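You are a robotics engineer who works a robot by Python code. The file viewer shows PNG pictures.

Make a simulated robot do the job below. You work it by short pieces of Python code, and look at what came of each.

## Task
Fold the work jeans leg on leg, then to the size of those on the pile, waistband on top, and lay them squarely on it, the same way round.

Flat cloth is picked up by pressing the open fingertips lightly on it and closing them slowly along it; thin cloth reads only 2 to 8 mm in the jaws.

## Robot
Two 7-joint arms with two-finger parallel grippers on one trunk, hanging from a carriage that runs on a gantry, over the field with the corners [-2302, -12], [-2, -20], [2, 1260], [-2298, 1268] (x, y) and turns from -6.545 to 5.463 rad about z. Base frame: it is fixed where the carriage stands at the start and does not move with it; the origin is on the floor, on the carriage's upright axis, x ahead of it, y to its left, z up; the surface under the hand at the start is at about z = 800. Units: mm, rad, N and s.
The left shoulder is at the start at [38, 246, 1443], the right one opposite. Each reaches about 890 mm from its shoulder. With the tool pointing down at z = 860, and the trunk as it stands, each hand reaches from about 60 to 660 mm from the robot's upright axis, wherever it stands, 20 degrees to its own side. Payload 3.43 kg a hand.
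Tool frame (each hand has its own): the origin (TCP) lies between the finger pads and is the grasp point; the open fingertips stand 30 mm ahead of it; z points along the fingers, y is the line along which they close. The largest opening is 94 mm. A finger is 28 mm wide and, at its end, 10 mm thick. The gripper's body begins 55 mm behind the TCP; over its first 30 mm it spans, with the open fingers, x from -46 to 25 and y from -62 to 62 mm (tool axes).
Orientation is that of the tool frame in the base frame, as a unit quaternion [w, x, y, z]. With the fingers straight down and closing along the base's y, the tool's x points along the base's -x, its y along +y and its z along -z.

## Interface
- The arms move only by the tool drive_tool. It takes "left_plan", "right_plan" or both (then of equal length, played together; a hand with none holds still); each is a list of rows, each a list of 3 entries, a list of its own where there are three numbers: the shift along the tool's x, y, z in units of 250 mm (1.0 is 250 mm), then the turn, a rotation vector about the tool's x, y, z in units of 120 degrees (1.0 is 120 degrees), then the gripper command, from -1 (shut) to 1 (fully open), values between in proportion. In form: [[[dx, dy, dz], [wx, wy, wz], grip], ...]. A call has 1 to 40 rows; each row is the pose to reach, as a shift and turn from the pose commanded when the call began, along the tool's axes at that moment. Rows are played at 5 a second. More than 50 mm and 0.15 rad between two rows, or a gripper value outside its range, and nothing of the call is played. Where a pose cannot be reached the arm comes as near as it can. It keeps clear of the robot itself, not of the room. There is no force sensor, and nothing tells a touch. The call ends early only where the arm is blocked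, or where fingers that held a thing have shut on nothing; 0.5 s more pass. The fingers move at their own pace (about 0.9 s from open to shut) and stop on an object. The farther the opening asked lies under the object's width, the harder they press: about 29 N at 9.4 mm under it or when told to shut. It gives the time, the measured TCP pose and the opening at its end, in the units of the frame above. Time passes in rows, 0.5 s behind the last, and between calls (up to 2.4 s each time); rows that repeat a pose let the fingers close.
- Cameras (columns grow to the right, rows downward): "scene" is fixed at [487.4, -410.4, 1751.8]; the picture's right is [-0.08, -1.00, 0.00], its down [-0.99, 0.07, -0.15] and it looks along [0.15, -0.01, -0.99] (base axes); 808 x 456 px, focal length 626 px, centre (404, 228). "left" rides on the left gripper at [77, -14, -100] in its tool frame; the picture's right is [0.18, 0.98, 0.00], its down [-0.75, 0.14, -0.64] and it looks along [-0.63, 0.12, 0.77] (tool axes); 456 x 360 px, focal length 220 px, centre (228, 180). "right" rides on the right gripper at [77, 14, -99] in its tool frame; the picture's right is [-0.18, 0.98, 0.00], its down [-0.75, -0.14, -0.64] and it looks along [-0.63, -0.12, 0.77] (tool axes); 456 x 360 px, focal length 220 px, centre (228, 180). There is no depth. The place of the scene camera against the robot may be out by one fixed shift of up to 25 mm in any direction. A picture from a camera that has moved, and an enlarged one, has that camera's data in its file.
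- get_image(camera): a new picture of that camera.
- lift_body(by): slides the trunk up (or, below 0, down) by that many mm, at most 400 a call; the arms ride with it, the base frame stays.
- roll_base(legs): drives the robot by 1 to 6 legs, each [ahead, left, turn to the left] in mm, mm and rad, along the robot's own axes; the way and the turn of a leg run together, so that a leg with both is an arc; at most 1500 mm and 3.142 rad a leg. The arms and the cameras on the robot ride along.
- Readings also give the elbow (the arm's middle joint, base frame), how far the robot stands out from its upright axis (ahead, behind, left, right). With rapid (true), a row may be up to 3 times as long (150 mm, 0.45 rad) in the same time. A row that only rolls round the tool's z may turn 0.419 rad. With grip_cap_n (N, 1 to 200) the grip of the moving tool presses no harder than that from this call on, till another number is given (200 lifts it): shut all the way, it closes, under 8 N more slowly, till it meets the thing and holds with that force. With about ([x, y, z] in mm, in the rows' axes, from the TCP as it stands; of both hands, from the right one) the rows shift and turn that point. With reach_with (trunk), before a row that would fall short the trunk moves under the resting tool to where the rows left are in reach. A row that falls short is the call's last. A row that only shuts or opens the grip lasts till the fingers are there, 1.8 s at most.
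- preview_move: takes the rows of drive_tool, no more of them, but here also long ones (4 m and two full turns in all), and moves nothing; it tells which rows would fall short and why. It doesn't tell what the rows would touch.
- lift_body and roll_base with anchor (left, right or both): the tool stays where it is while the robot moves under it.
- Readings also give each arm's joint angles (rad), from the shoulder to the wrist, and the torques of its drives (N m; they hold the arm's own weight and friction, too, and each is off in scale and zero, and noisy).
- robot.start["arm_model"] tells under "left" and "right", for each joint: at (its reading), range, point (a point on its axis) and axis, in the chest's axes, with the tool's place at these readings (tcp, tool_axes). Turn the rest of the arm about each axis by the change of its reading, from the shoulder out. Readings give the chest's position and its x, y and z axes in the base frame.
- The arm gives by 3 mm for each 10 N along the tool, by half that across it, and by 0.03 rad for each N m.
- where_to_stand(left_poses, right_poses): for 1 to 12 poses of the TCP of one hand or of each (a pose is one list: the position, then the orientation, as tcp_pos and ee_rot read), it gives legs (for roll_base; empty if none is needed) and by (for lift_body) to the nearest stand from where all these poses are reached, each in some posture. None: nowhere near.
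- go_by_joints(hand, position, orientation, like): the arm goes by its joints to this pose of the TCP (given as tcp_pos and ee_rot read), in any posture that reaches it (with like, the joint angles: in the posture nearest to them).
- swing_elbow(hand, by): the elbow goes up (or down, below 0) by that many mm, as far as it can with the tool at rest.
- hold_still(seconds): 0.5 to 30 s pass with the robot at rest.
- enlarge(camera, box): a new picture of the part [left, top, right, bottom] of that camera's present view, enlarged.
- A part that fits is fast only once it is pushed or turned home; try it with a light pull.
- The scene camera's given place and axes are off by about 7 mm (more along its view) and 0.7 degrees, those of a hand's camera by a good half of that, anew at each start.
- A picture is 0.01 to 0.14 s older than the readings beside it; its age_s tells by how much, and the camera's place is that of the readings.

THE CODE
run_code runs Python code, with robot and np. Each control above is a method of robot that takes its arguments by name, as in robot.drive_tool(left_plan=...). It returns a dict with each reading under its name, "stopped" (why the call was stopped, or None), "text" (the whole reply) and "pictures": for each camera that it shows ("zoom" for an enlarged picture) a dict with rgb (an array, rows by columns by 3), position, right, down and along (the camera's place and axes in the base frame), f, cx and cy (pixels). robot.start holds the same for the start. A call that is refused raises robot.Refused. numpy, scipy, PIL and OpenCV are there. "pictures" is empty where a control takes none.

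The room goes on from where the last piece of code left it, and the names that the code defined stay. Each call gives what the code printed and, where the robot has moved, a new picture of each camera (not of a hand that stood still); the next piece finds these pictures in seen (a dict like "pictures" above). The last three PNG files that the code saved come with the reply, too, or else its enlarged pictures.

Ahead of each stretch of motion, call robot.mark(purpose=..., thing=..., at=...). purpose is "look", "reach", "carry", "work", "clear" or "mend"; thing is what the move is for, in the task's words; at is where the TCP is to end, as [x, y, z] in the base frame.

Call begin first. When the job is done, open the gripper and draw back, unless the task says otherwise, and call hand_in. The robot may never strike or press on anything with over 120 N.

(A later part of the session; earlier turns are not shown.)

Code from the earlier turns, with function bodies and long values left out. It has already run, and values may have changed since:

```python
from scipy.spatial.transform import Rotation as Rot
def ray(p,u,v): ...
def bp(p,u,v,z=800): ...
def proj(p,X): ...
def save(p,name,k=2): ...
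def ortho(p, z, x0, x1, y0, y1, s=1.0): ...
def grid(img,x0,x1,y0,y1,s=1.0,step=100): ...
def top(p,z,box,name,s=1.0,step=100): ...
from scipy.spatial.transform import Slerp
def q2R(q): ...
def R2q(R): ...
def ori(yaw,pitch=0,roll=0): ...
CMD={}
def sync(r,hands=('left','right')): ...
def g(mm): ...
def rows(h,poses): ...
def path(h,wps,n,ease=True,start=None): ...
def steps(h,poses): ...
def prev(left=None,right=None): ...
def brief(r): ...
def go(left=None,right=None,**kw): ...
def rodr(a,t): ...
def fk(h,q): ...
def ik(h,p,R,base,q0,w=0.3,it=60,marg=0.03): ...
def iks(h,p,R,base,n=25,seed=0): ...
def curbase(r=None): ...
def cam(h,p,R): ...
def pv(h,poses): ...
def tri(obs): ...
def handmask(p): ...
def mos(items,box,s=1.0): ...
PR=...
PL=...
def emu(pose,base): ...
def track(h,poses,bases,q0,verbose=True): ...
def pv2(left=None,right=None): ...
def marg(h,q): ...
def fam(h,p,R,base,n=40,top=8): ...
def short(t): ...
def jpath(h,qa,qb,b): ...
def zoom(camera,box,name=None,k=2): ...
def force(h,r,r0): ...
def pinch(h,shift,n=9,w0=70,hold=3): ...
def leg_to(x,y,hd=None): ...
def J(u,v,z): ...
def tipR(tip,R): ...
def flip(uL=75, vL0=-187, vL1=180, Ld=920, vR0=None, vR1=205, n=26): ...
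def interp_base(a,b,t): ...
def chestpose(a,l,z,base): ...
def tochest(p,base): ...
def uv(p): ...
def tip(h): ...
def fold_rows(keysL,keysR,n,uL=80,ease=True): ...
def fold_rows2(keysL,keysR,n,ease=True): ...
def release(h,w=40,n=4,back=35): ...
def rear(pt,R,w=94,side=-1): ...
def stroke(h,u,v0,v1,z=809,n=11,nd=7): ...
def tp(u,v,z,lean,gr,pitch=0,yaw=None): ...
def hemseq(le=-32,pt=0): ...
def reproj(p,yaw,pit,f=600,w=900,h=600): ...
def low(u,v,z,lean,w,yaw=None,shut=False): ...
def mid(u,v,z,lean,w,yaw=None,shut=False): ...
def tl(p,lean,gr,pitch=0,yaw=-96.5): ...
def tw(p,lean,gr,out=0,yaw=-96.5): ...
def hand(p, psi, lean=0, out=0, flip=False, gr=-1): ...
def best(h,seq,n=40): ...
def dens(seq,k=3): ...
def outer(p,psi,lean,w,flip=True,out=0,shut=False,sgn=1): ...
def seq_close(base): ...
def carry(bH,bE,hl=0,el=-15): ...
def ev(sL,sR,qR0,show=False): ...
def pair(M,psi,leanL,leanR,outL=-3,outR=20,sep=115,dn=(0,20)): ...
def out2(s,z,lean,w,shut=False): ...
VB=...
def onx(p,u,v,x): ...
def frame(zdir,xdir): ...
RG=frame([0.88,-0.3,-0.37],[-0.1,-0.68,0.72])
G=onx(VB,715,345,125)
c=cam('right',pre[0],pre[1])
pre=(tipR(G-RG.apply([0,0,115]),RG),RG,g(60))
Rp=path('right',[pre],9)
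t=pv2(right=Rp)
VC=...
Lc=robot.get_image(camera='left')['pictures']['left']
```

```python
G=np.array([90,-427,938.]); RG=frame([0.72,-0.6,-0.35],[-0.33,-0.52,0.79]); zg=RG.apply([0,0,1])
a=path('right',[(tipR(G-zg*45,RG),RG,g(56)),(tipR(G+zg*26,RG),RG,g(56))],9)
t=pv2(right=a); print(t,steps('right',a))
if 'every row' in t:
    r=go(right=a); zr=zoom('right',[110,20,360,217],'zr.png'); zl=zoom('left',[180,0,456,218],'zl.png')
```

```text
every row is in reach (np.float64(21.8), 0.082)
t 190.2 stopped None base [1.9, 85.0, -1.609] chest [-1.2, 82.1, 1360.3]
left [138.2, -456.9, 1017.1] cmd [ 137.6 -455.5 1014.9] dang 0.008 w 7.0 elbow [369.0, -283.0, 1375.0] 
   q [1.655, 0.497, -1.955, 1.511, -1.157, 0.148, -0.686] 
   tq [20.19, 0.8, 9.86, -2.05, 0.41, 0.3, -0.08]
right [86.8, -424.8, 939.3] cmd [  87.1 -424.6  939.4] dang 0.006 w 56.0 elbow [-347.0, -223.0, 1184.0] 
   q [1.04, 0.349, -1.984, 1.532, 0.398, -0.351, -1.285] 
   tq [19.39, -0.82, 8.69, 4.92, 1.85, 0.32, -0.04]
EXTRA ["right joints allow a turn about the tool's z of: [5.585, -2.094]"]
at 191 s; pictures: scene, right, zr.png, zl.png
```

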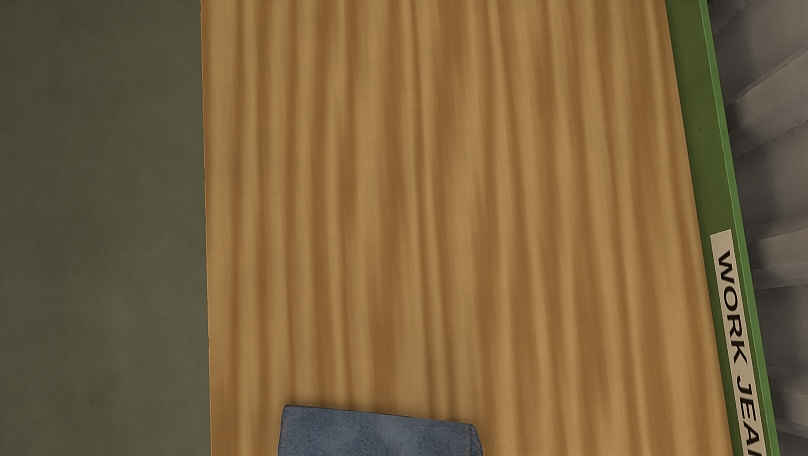

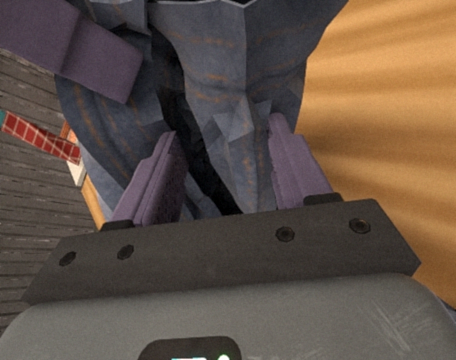

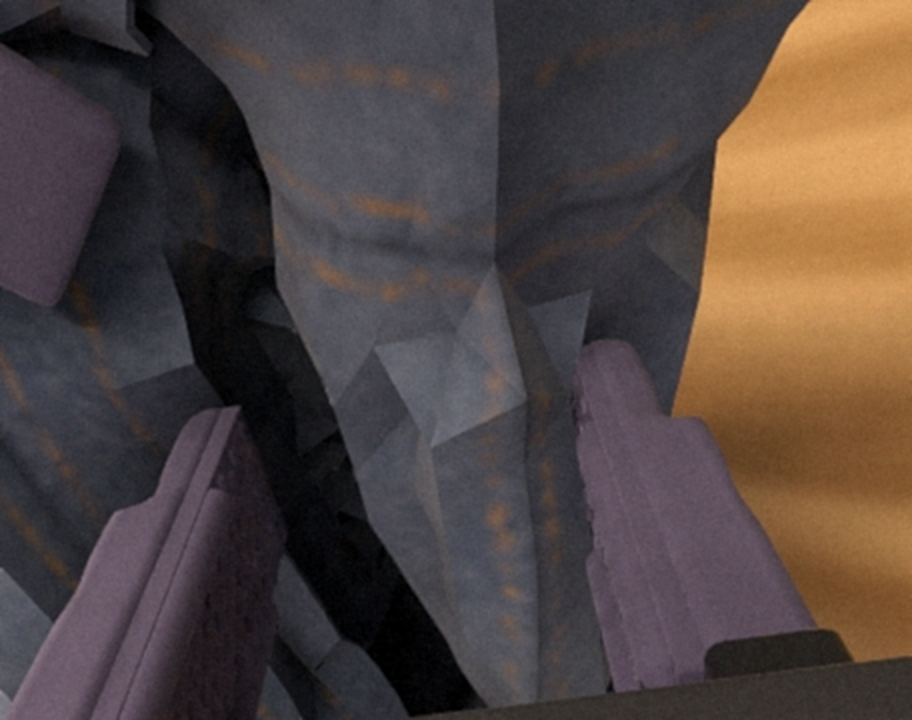

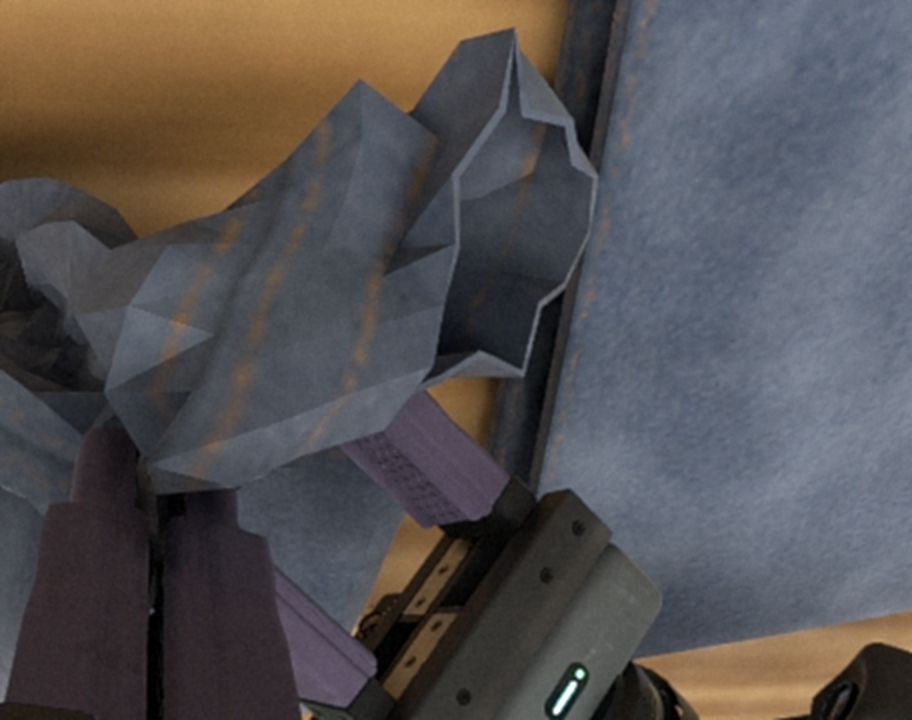

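```python
print(CMD)
for c in ['scene','left','right']:
    p=robot.get_image(camera=c)['pictures'][c]
    seen[c]=p
from PIL import Image
for c in ['scene','left','right']:
    Image.fromarray(seen[c]['rgb']).resize((seen[c]['rgb'].shape[1]*2,seen[c]['rgb'].shape[0]*2),Image.LANCZOS).save(f'/tmp/cur_{c}.png')
```

```text
{'left': [array([ 137.57494954, -455.45403308, 1014.88584094]), Rotation.from_matrix(array([[-1.73648178e-01, -9.81060262e-01, -8.58316512e-02],
                            [-9.84807753e-01,  1.72987394e-01,  1.51344359e-02],
                            [-6.93889390e-18,  8.71557427e-02, -9.96194698e-01]])), np.float64(-1.0)], 'right': [array([  87.12129513, -424.60107927,  939.39937042]), Rotation.from_matrix(array([[-0.18817193, -0.66832437,  0.71967622],
                            [-0.65349024, -0.46181622, -0.59973018],
                            [ 0.73317245, -0.58315377, -0.34984261]])), np.float64(0.1914893617021276)]}
at 191 s; pictures: cur_scene.png, cur_left.png, cur_right.png
```

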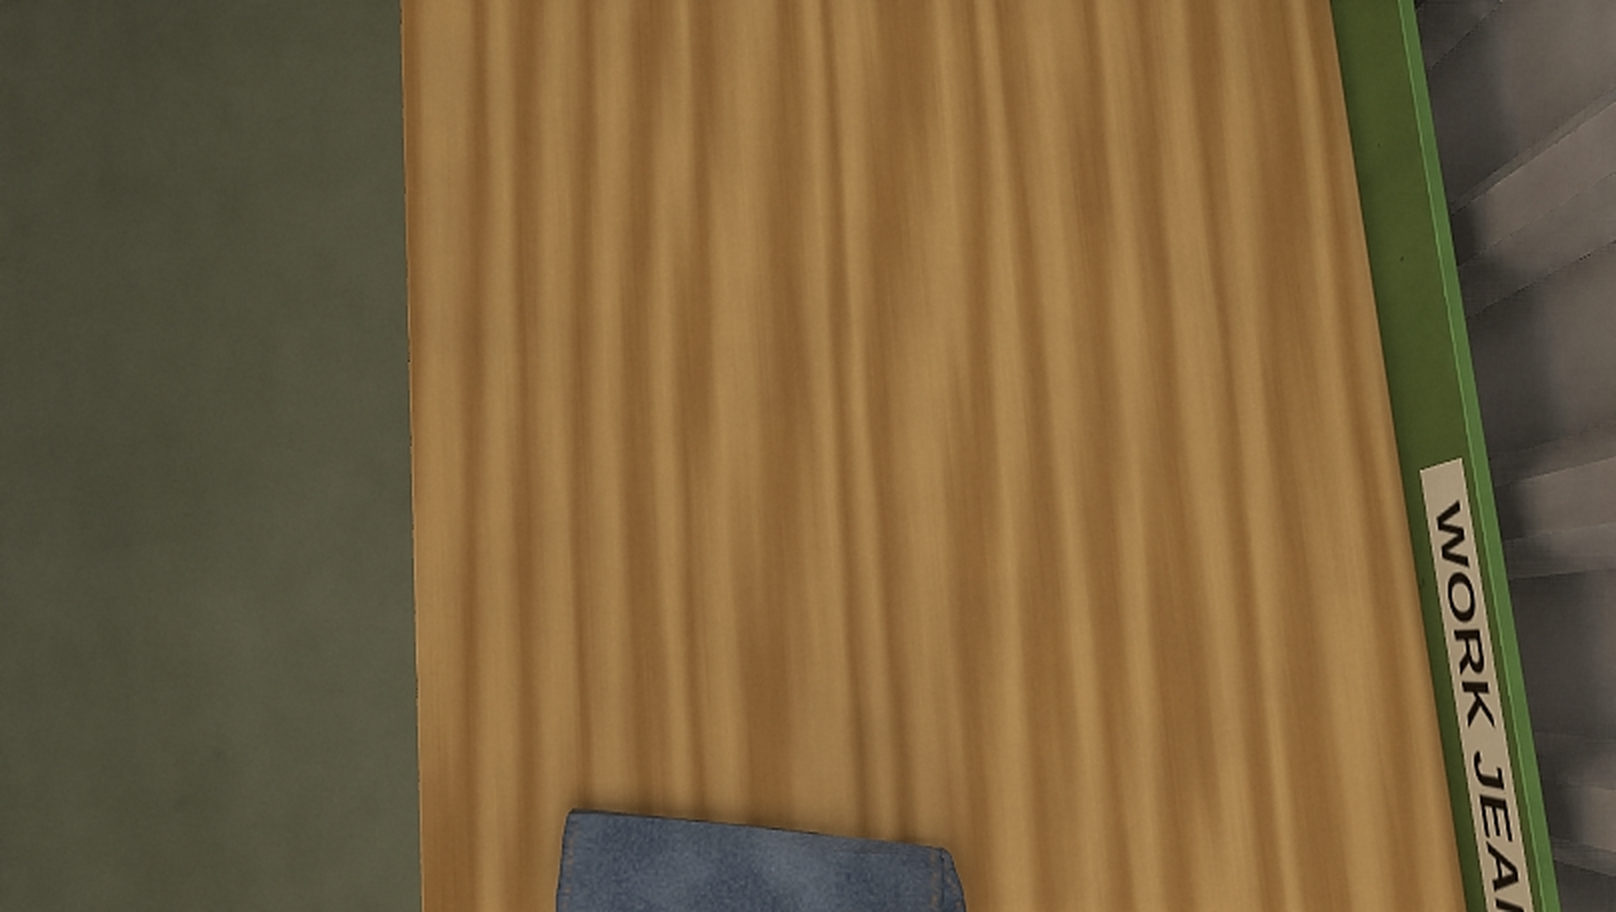

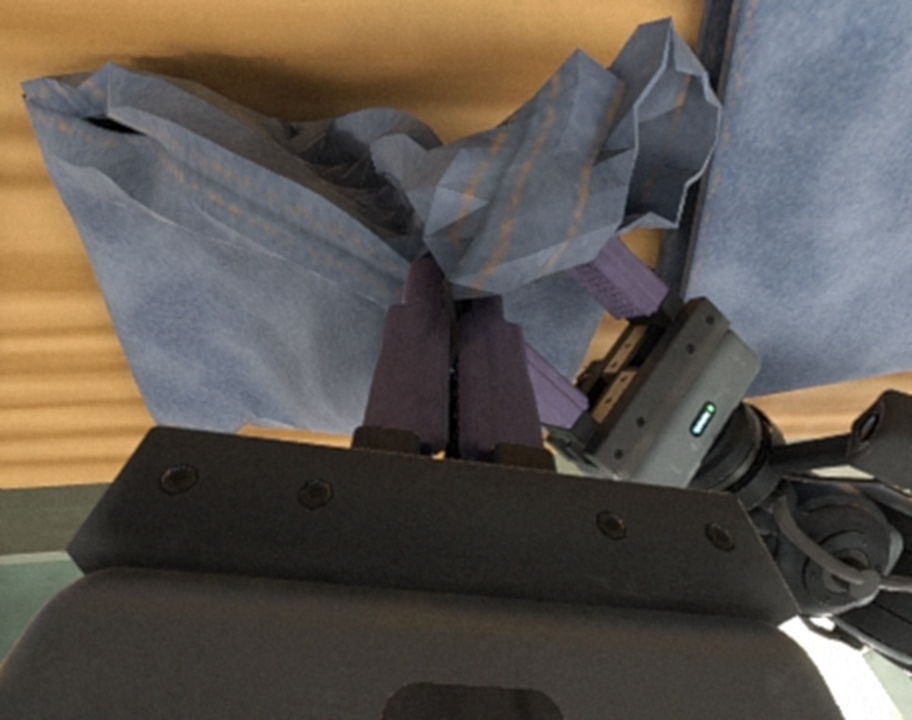

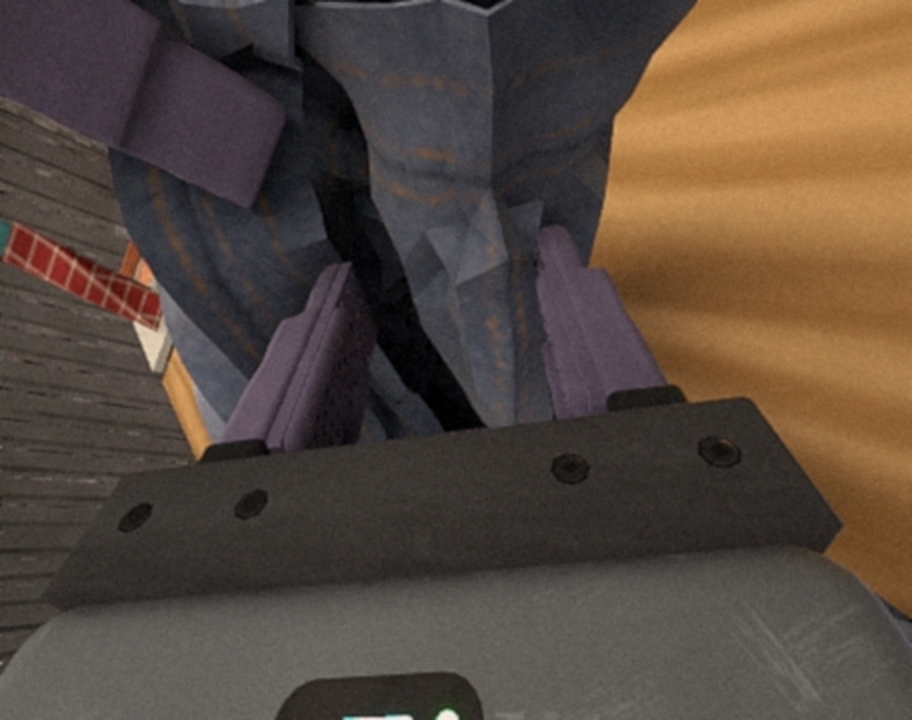

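```python
p,R,_=CMD['right']
sh=R.apply([0,5,5])
robot.mark(purpose='mend',thing='work jeans (outer corner of the waistband)',at=[float(v) for v in p+sh])
r=go(right=pinch('right',sh,n=6,w0=56,hold=2))
```

```text
t 192.3 stopped None base [1.9, 85.0, -1.609] chest [-1.1, 82.0, 1360.3]
left [138.4, -456.9, 1017.1] cmd [ 137.6 -455.5 1014.9] dang 0.008 w 7.0 elbow [369.0, -283.0, 1375.0] 
   q [1.655, 0.499, -1.955, 1.511, -1.157, 0.148, -0.686] 
   tq [20.46, -0.05, 9.79, -2.28, 0.28, 0.26, -0.07]
right [87.6, -429.7, 934.2] cmd [  87.4 -429.9  934.7] dang 0.005 w 3.4 elbow [-344.0, -223.0, 1181.0] 
   q [1.033, 0.339, -1.981, 1.503, 0.394, -0.335, -1.279] 
   tq [18.81, -1.39, 8.55, 4.94, 1.85, 0.36, 0.01]
EXTRA ["right joints allow a turn about the tool's z of: [5.411, -2.094]"]
at 193 s; pictures: scene, right
```

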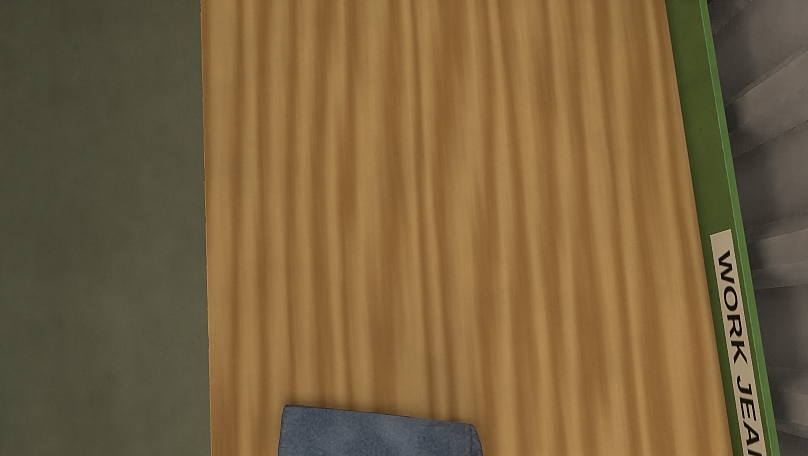

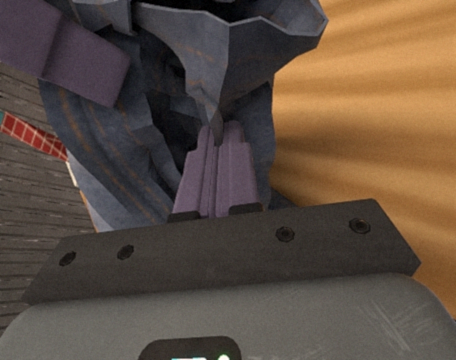

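```python
pl=robot.get_image(camera='left')['pictures']['left']; pr=robot.get_image(camera='right')['pictures']['right']
z1=zoom('left',[130,0,400,213],'/tmp/a.png',2)
z2=zoom('right',[40,0,340,237],'/tmp/b.png',2)
print(tip('left'),tip('right'))
```

```text
[ 135. -455.  985.] [ 108.96834091 -447.90071673  924.23911037]
at 193 s; pictures: a.png, b.png
```

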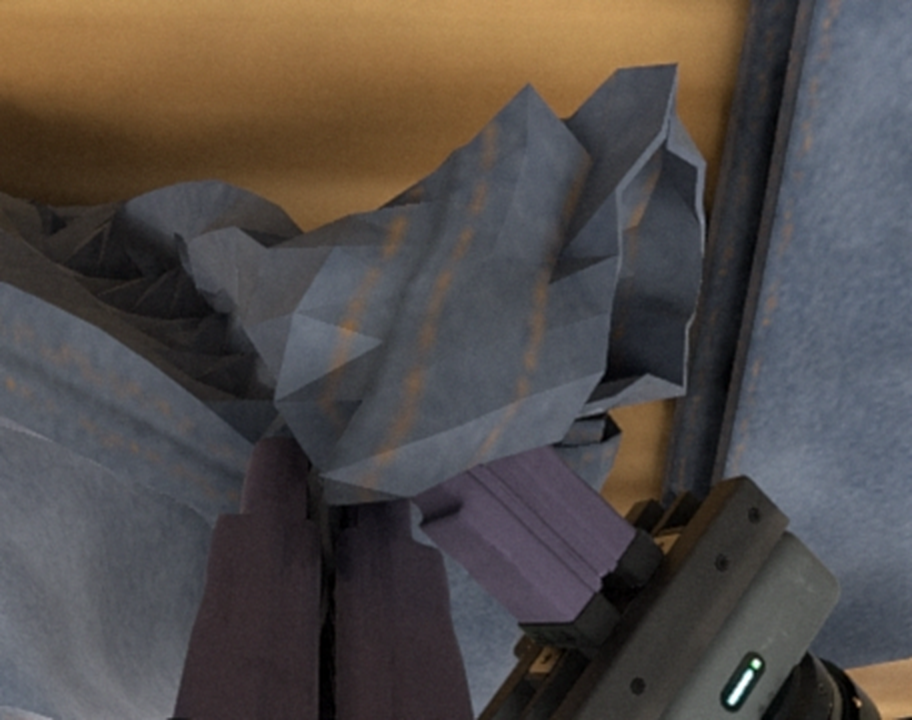

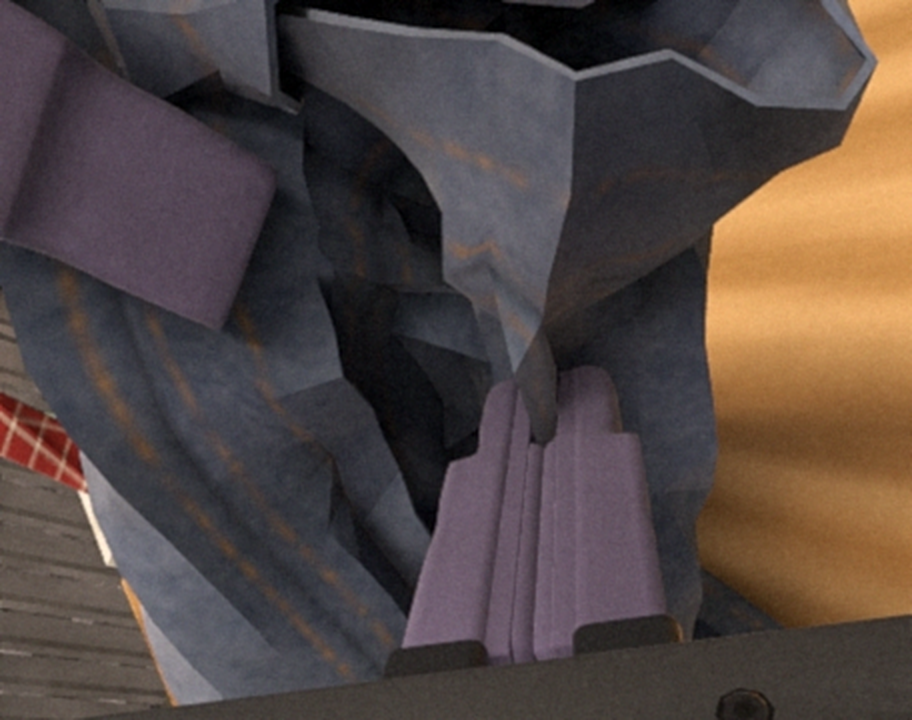

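```python
RF=hand((100,-262,830),-100,55,0,True)
R0_=CMD['right'][1]
Rm=Slerp([0,1],Rot.concatenate([R0_,RF[1]]))(0.4)
t1=np.array([82,-368,912.])
P=path('right',[(tipR(t1,Rm),Rm,-1)],8)
print(steps('right',P),short(pv2(right=P)))
robot.mark(purpose='mend',thing='work jeans (outer corner of the waistband)',at=[float(v) for v in P[-1][0]])
r=go(right=P)
z1=zoom('left',[60,0,456,313],'/tmp/a.png',2)
```

```text
(np.float64(14.1), 0.105) OK
t 194.5 stopped None base [1.9, 85.0, -1.609] chest [-1.0, 82.1, 1360.2]
left [138.5, -456.8, 1017.3] cmd [ 137.6 -455.5 1014.9] dang 0.008 w 7.0 elbow [369.0, -283.0, 1375.0] 
   q [1.656, 0.499, -1.955, 1.513, -1.157, 0.148, -0.686] 
   tq [20.1, 0.7, 9.15, -2.09, 0.32, 0.07, -0.01]
right [70.2, -342.2, 921.7] cmd [  70.  -342.5  922.3] dang 0.005 w 3.2 elbow [-320.0, -153.0, 1097.0] 
   q [0.698, 0.276, -1.943, 1.648, 1.009, -0.752, -1.407] 
   tq [12.89, -3.45, 6.23, 6.98, 1.35, 0.74, -0.05]
EXTRA ["right joints allow a turn about the tool's z of: [5.411, -2.094]"]
at 195 s; pictures: scene, right, a.png
```

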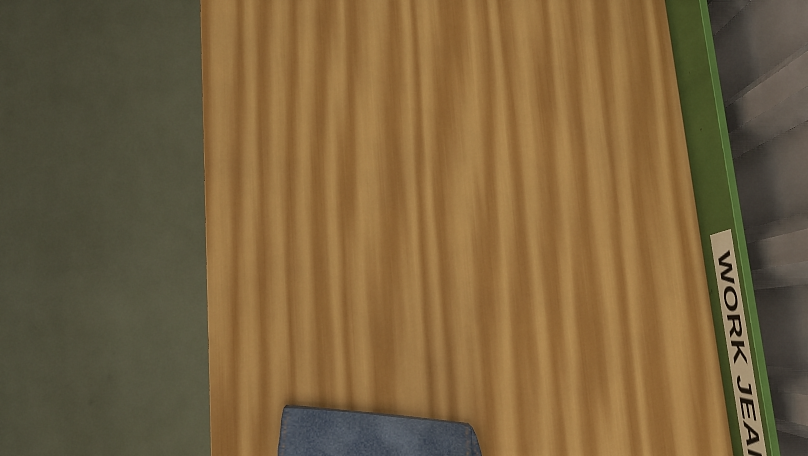

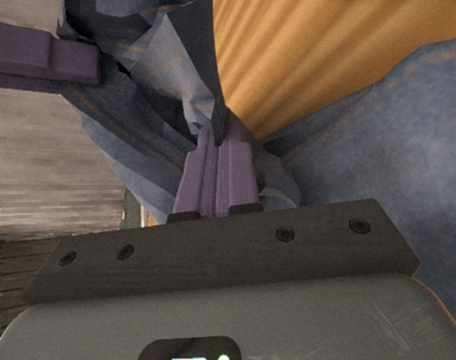

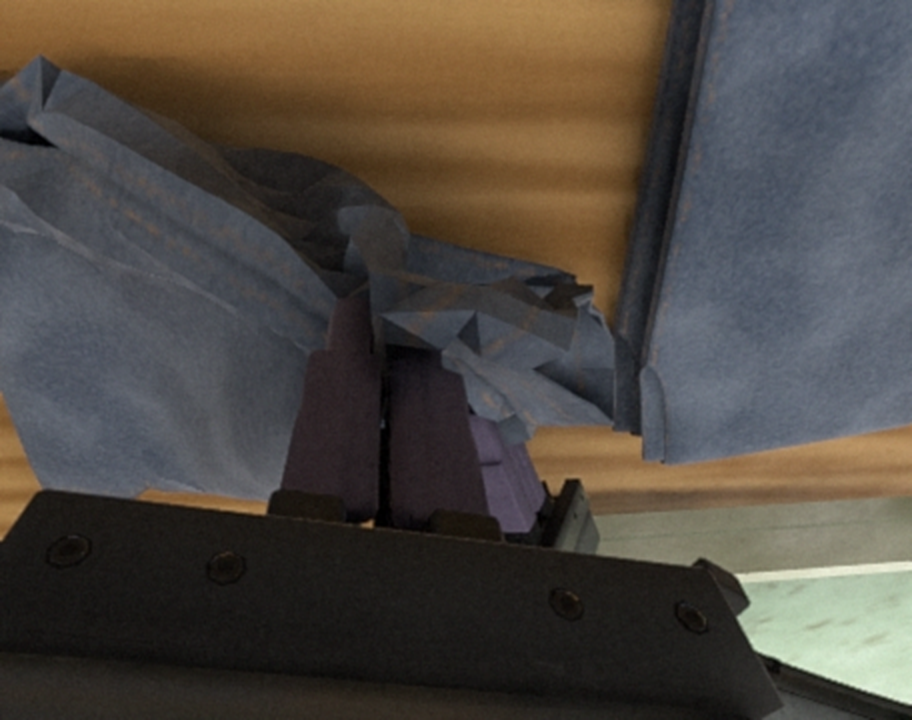

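```python
z1=zoom('left',[180,80,360,222],'/tmp/a.png',2)
z2=zoom('right',[30,0,310,221],'/tmp/b.png',2)
```

```text
at 195 s; pictures: a.png, b.png
```

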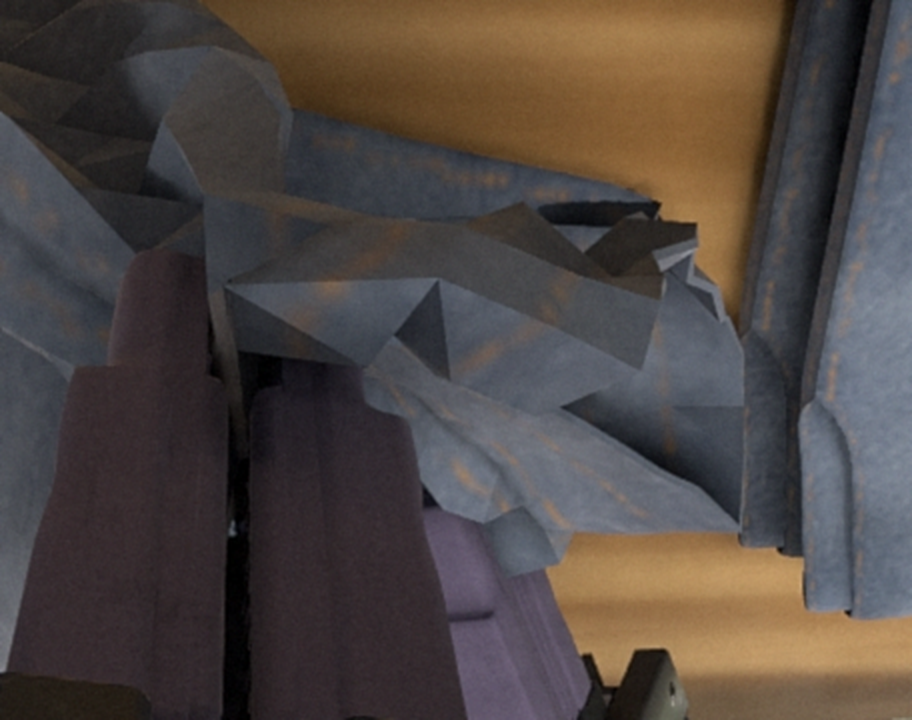

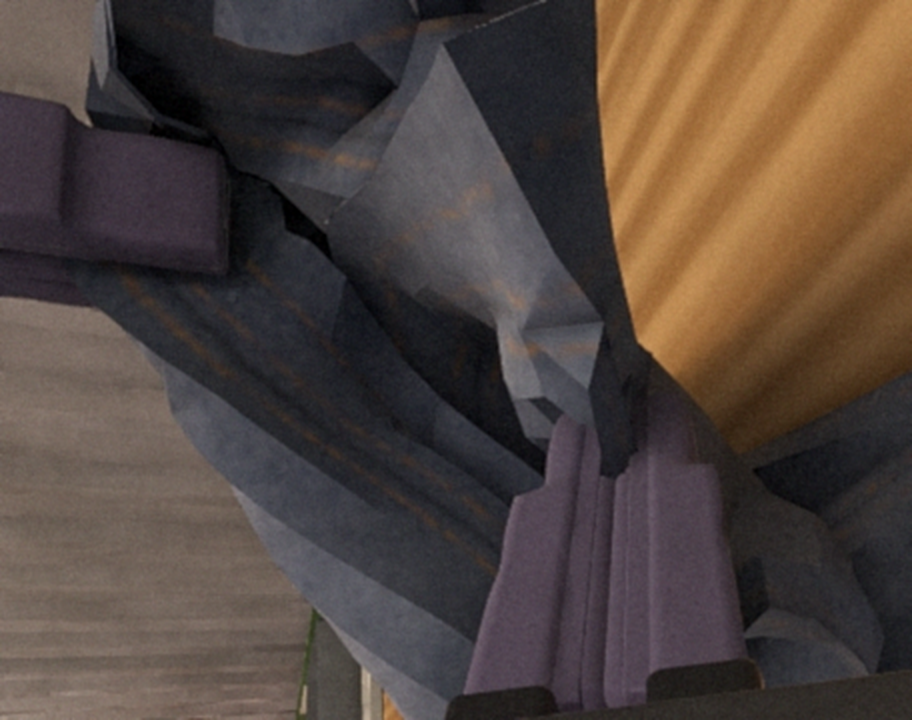

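```python
LF=hand((72,-460,858),-10,-5,0,True)
RF=hand((92,-275,850),-100,55,0,True)
n=12
PL_=path('left',[hand((100,-458,935),-10,-5,0,True),LF],n)
Rm=Slerp([0,1],Rot.concatenate([CMD['right'][1],RF[1]]))(0.55)
PR_=path('right',[(tipR((82,-305,885),Rm),Rm,-1),RF],n)
print(steps('left',PL_),steps('right',PR_),short(pv2(PL_,PR_)))
print([round(float(np.linalg.norm((a[0]+a[1].apply([0,0,30]))-(b[0]+b[1].apply([0,0,30]))))) for a,b in zip(PL_,PR_)])
# lowest point of right gripper body
for p,R,_ in PR_[-2:]:
    pts=[p+R.apply([x,y,z]) for x in (-46,25) for y in (-62,62) for z in (-55,-85)]
    print(np.array(pts)[np.argmin(np.array(pts)[:,2])].round(), (p+R.apply([77,14,-99])).round())
```

```text
(np.float64(14.9), 0.0) (np.float64(12.3), 0.106) right : row 10, 11, 12 (row 10: the arm would meet the robot's body
[127, 129, 134, 140, 147, 154, 161, 168, 175, 180, 184, 186]
[ 150. -179.  849.] [  31. -153.  916.]
[ 156. -179.  848.] [  36. -150.  913.]
at 195 s; pictures: scene
```

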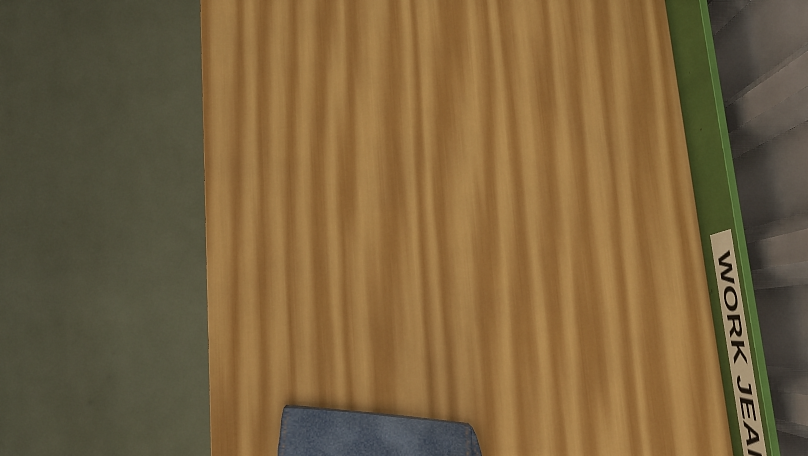

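```python
for psi,lean,out in [(-100,45,0),(-100,35,0),(-90,45,0),(-80,50,0),(-100,50,-15),(-100,45,-25),(-90,45,-15),(-80,45,-15)]:
    RF=hand((92,-275,850),psi,lean,out,True); RF2=hand((92,-262,828),psi,lean,out,True)
    Rm=Slerp([0,1],Rot.concatenate([CMD['right'][1],RF[1]]))(0.55)
    PR_=path('right',[(tipR((82,-305,885),Rm),Rm,-1),RF],n)
    print(psi,lean,out,RF[1].apply([0,0,1]).round(2),RF[1].apply([1,0,0]).round(2),steps('right',PR_),short(pv2(PL_+[hand((68,-460,836),-10,-5,0,True)],PR_+[RF2])))
```

```text
-100 45 0 [-0.12 -0.7  -0.71] [-0.98  0.17  0.  ] (np.float64(12.0), 0.114) right : row 10, 11, 12, 13 (row 10: the arm would meet the robot's body
-100 35 0 [-0.1  -0.56 -0.82] [-0.98  0.17  0.  ] (np.float64(11.6), 0.125) OK
-90 45 0 [ 0.   -0.71 -0.71] [-1. -0.  0.] (np.float64(11.8), 0.1) OK
-80 50 0 [ 0.13 -0.75 -0.64] [-0.98 -0.17  0.  ] (np.float64(11.8), 0.082) OK
-100 50 -15 [ 0.03 -0.78 -0.62] [-0.95  0.17 -0.26] (np.float64(12.1), 0.121) OK
-100 45 -25 [ 0.17 -0.75 -0.64] [-0.89  0.16 -0.42] (np.float64(11.9), 0.134) OK
-90 45 -15 [ 0.18 -0.71 -0.68] [-0.97 -0.   -0.26] (np.float64(11.7), 0.113) OK
-80 45 -15 [ 0.3  -0.66 -0.68] [-0.95 -0.17 -0.26] (np.float64(11.5), 0.102) OK
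at 195 s; pictures: scene
```

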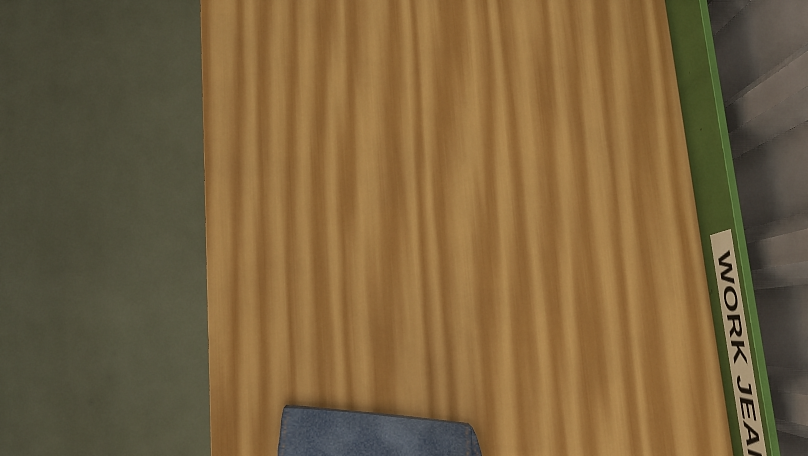

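```python
RF=hand((92,-275,850),-88,48,0,True)
Rm=Slerp([0,1],Rot.concatenate([CMD['right'][1],RF[1]]))(0.55)
PR_=path('right',[(tipR((82,-305,885),Rm),Rm,-1),RF],n)
t=pv2(PL_,PR_); print(short(t))
if short(t)=='OK':
    robot.mark(purpose='work',thing='work jeans (waist end, fold over)',at=[float(v) for v in LF[0]])
    r=go(PL_,PR_)
```

```text
OK
t 197.7 stopped None base [1.9, 85.0, -1.609] chest [-1.1, 81.8, 1360.2]
left [75.1, -454.5, 887.8] cmd [  74.6 -460.5  887.9] dang 0.028 w 7.4 elbow [285.0, -298.0, 1293.0] 
   q [1.41, 0.239, -2.025, 1.18, -1.004, 0.113, -0.735] 
   tq [29.83, 2.14, 10.63, -7.46, 3.23, -2.81, 0.16]
right [89.9, -259.7, 870.1] cmd [  91.2 -252.7  870.1] dang 0.021 w 3.2 elbow [-193.0, 28.0, 1025.0] 
   q [0.042, -0.077, -1.374, 1.482, 1.297, -0.737, -1.557] 
   tq [-4.12, -10.14, -5.7, 9.2, -0.34, -1.8, 0.14]
EXTRA ["left joints allow a turn about the tool's z of: [2.618, -4.189]", "right joints allow a turn about the tool's z of: [1.047, -1.571]"]
at 198 s; pictures: scene, right, left
```

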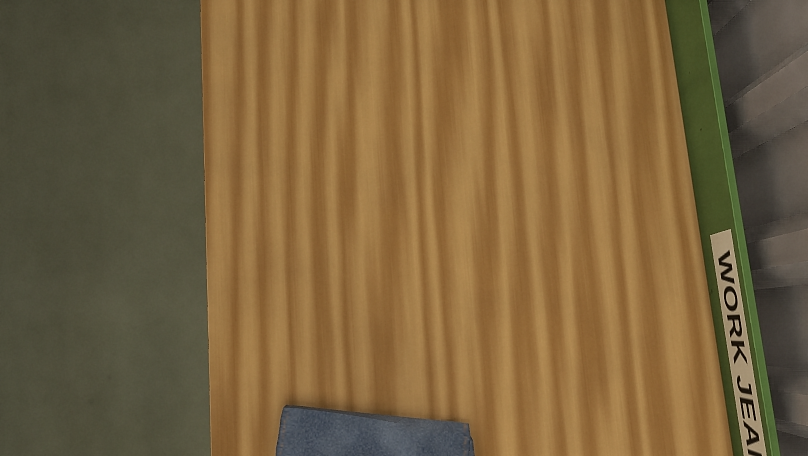

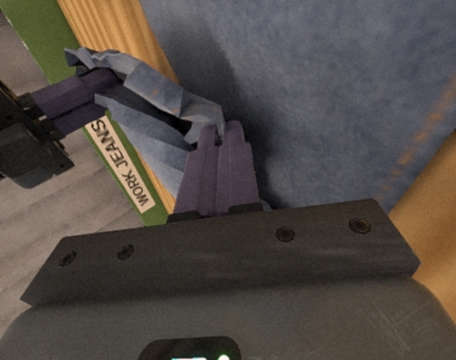

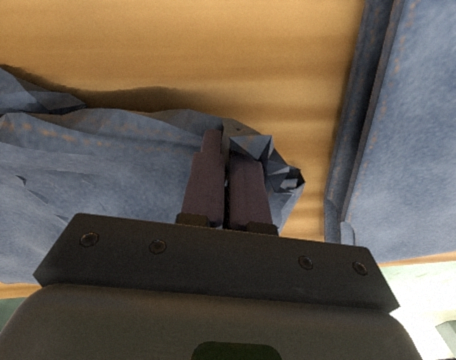

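```python
z1=zoom('left',[0,30,340,298],'/tmp/a.png',2)
z2=zoom('right',[40,20,290,217],'/tmp/b.png',2)
pl=seen['left']; pr=seen['right']
```

```text
at 198 s; pictures: a.png, b.png
```

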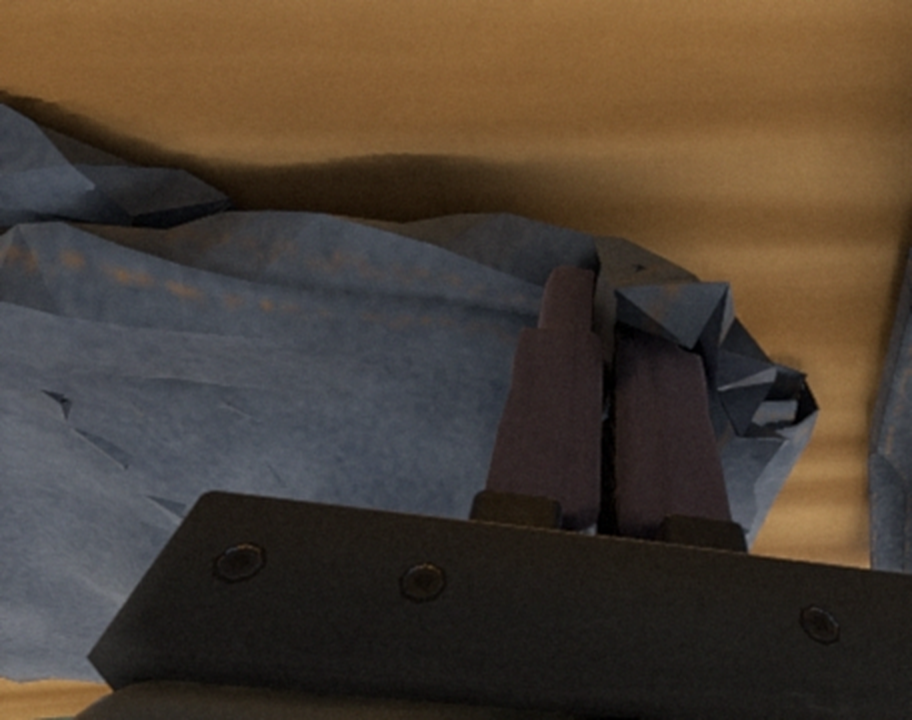

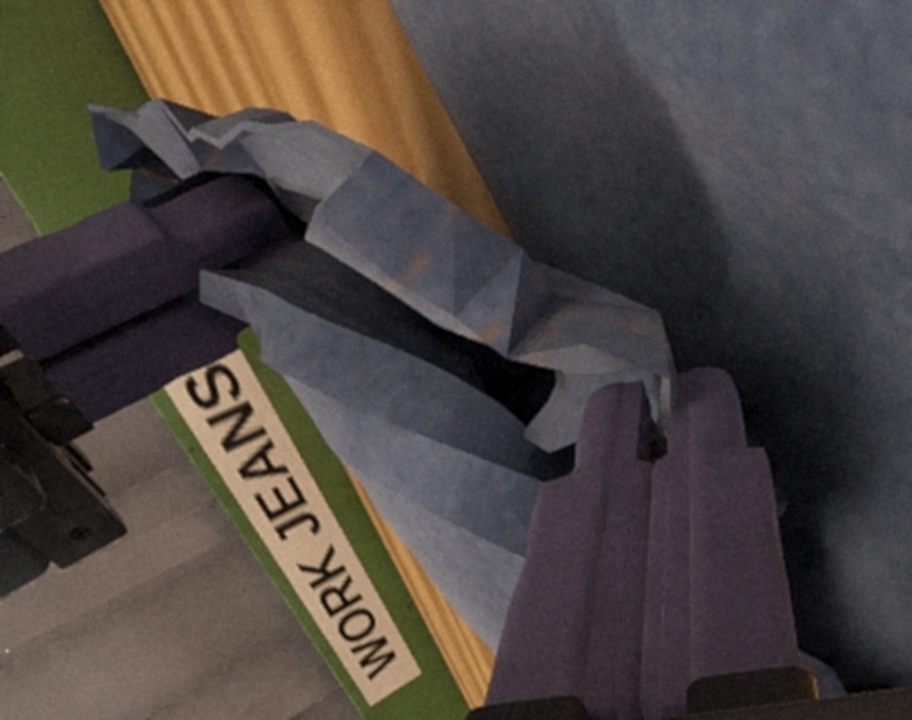

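```python
LF=hand((70,-434,846),-10,-5,0,True)
RF=hand((90,-270,829),-88,48,0,True)
PL_=path('left',[LF],4); PR_=path('right',[RF],4)
old=CMD['right']; CMD['right']=list(RF); rel=release('right',w=30,n=3,back=40); CMD['right']=old
up=hand((95,-255,925),-88,20,0,True,g(60))
PR2=rel+path('right',[up],6,start=rel[-1])
PLa=PL_+[PL_[-1]]*len(PR2); PRa=PR_+PR2
print(steps('right',PRa)); t=pv2(PLa,PRa); print(short(t))
c=cam('right',up[0],up[1])
for X in [(28,-254,825),(150,-330,830),(70,-434,846),(-14,-385,815),(385,-230,820),(200,-260,825)]: print(X,proj(c,X).round())
```

```text
(np.float64(24.0), 0.101)
right : row 12, 13, 14, 15, 16 (row 12: the arm would meet the robot's body
(28, -254, 825) [258.   5.]
(150, -330, 830) [204. 138.]
(70, -434, 846) [101.  80.]
(-14, -385, 815) [117. -30.]
(385, -230, 820) [284. 251.]
(200, -260, 825) [262. 172.]
at 198 s; pictures: scene
```

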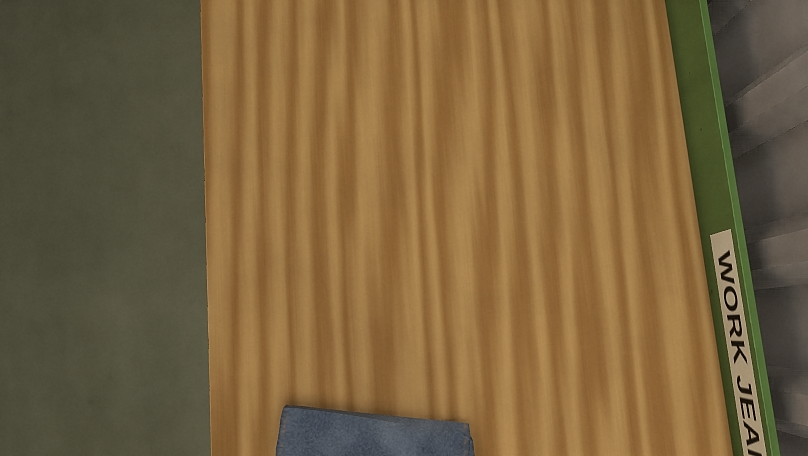

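```python
for tp,psi,lean,out in [((70,-275,915),-88,20,0),((70,-275,915),-88,20,-15),((80,-275,915),-88,10,-15),((60,-265,915),-80,25,-10),((60,-280,915),-90,5,0),((80,-280,915),-90,15,15)]:
    up=hand(tp,psi,lean,out,True,g(60))
    rl=rel[:-1]
    PR2=rl+path('right',[up],7,start=rl[-1])
    PLa=PL_+[PL_[-1]]*len(PR2); PRa=PR_+PR2
    c=cam('right',up[0],up[1])
    print(tp,psi,lean,out,steps('right',PRa),short(pv2(PLa,PRa)),[proj(c,X).round().tolist() for X in [(28,-254,825),(150,-330,830),(70,-434,846)]])
```

```text
(70, -275, 915) -88 20 0 (np.float64(16.0), 0.089) right : row 13, 14, 15, 16 (row 13: the arm would meet the robot's body [[281.0, 42.0], [219.0, 160.0], [119.0, 105.0]]
(70, -275, 915) -88 20 -15 (np.float64(16.0), 0.1) OK [[277.0, 10.0], [220.0, 136.0], [108.0, 91.0]]
(80, -275, 915) -88 10 -15 (np.float64(16.0), 0.129) OK [[258.0, -4.0], [202.0, 135.0], [75.0, 93.0]]
(60, -265, 915) -80 25 -10 (np.float64(16.0), 0.085) OK [[281.0, 39.0], [213.0, 141.0], [111.0, 79.0]]
(60, -280, 915) -90 5 0 (np.float64(16.0), 0.136) right : row 12, 13, 14, 15, 16 (row 12: the arm would meet the robot's body [[258.0, 57.0], [208.0, 175.0], [94.0, 136.0]]
(80, -280, 915) -90 15 15 (np.float64(16.0), 0.115) right : row 11, 12, 13, 14, 15, 16 (row 11: the arm would meet the robot's body [[278.0, 58.0], [215.0, 181.0], [117.0, 122.0]]
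at 198 s; pictures: scene
```

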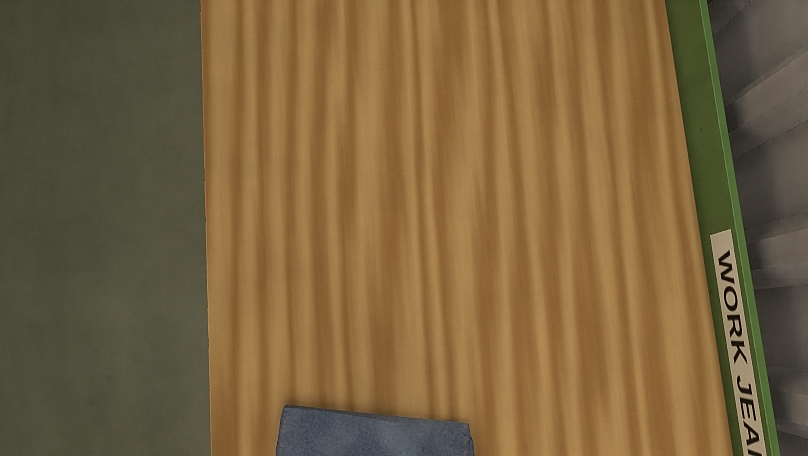

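```python
up=hand((55,-258,905),-80,25,-10,True,g(60))
rl=rel[:-1]
PR2=rl+path('right',[up],6,start=rl[-1])
PLa=PL_+[PL_[-1]]*len(PR2); PRa=PR_+PR2
t=pv2(PLa,PRa); print(short(t))
if short(t)=='OK':
    robot.mark(purpose='work',thing='work jeans (waist end, set the corner down)',at=[float(v) for v in RF[0]])
    r=go(PLa,PRa)
    z2=zoom('right',[40,0,380,268],'/tmp/b.png',2)
```

```text
OK
t 202.1 stopped None base [1.9, 85.0, -1.609] chest [-1.2, 81.9, 1360.1]
left [72.8, -435.9, 879.1] cmd [  72.6 -434.5  875.9] dang 0.008 w 7.0 elbow [298.0, -295.0, 1288.0] 
   q [1.393, 0.279, -2.016, 1.279, -0.976, 0.026, -0.679] 
   tq [19.39, 0.11, 7.76, -1.06, 0.13, 0.1, -0.04]
right [48.3, -246.3, 931.6] cmd [  48.1 -246.3  931.8] dang 0.006 w 59.9 elbow [-216.0, 26.0, 1022.0] 
   q [0.03, -0.014, -1.133, 1.913, 1.412, -1.34, -2.059] 
   tq [6.54, -7.58, -0.09, 8.84, -0.36, 0.25, -0.05]
EXTRA ["left joints allow a turn about the tool's z of: [2.618, -4.014]", "right joints allow a turn about the tool's z of: [0.524, -5.061]"]
at 202 s; pictures: scene, right, left, b.png
```

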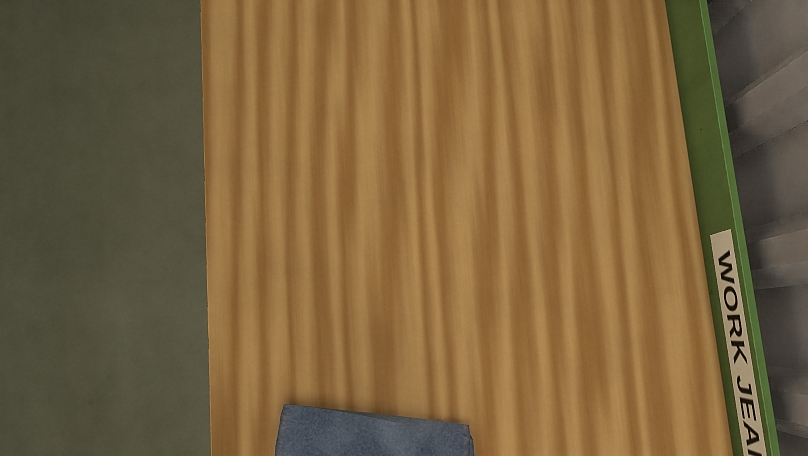

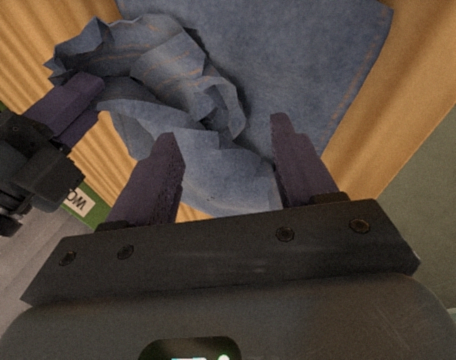

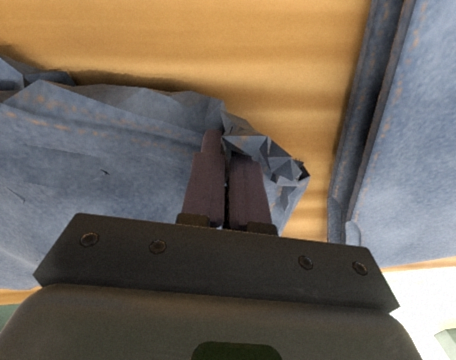

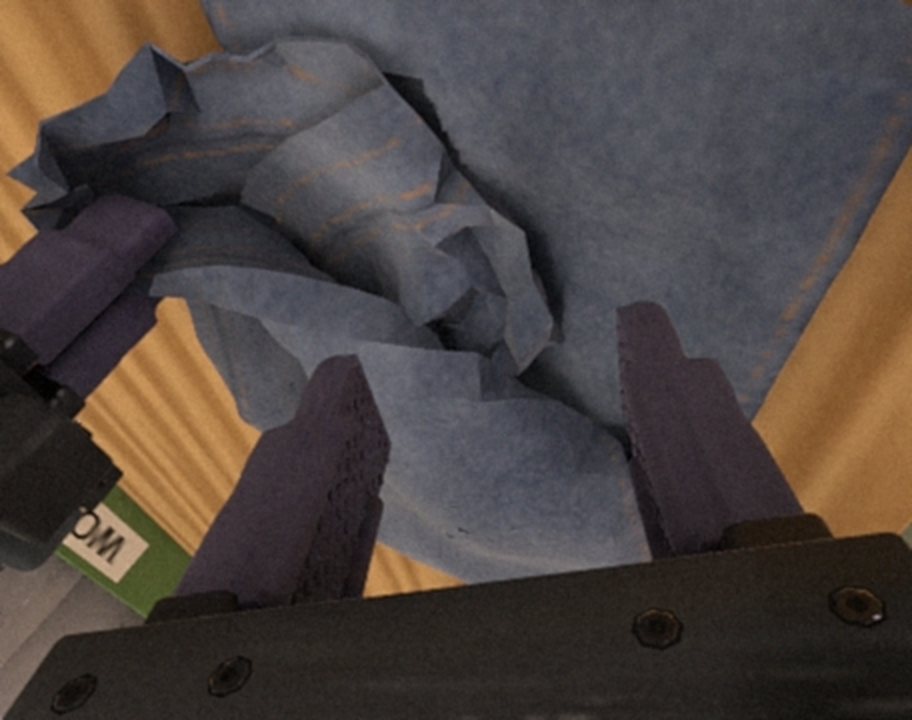

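```python
pr=seen['right']; pl=seen['left']
z3=zoom('right',[140,50,300,176],'/tmp/a.png',2)
z4=zoom('left',[0,40,330,300],'/tmp/c.png',2)
im=mos([(pr,828,PR),(pl,828,PL)][::-1],(-80,420,-560,-140),1.8)
Image.fromarray(im).save('/tmp/m.png') if isinstance(im,np.ndarray) else im.save('/tmp/m.png')
for name,(u,v) in dict(farcorner=(555,330),f2=(520,372),f3=(525,230),f4=(440,150),f5=(340,45),f6=(150,48),near1=(480,355),near2=(625,440),near3=(490,400)).items():
    print(name,bp(z2,u/2,v/2,828).round(),bp(z2,u/2,v/2,850).round())
```

```text
farcorner [  99. -273.  828.] [  80. -265.  850.]
f2 [ 126. -290.  828.] [ 103. -280.  850.]
f3 [  59. -283.  828.] [  45. -274.  850.]
f4 [  35. -311.  828.] [  25. -298.  850.]
f5 [   8. -339.  828.] [   1. -322.  850.]
f6 [  11. -417.  828.] [   3. -391.  850.]
near1 [ 121. -309.  828.] [  99. -296.  850.]
near2 [ 153. -242.  828.] [ 127. -238.  850.]
near3 [ 148. -307.  828.] [ 123. -294.  850.]
at 202 s; pictures: a.png, c.png, m.png
```

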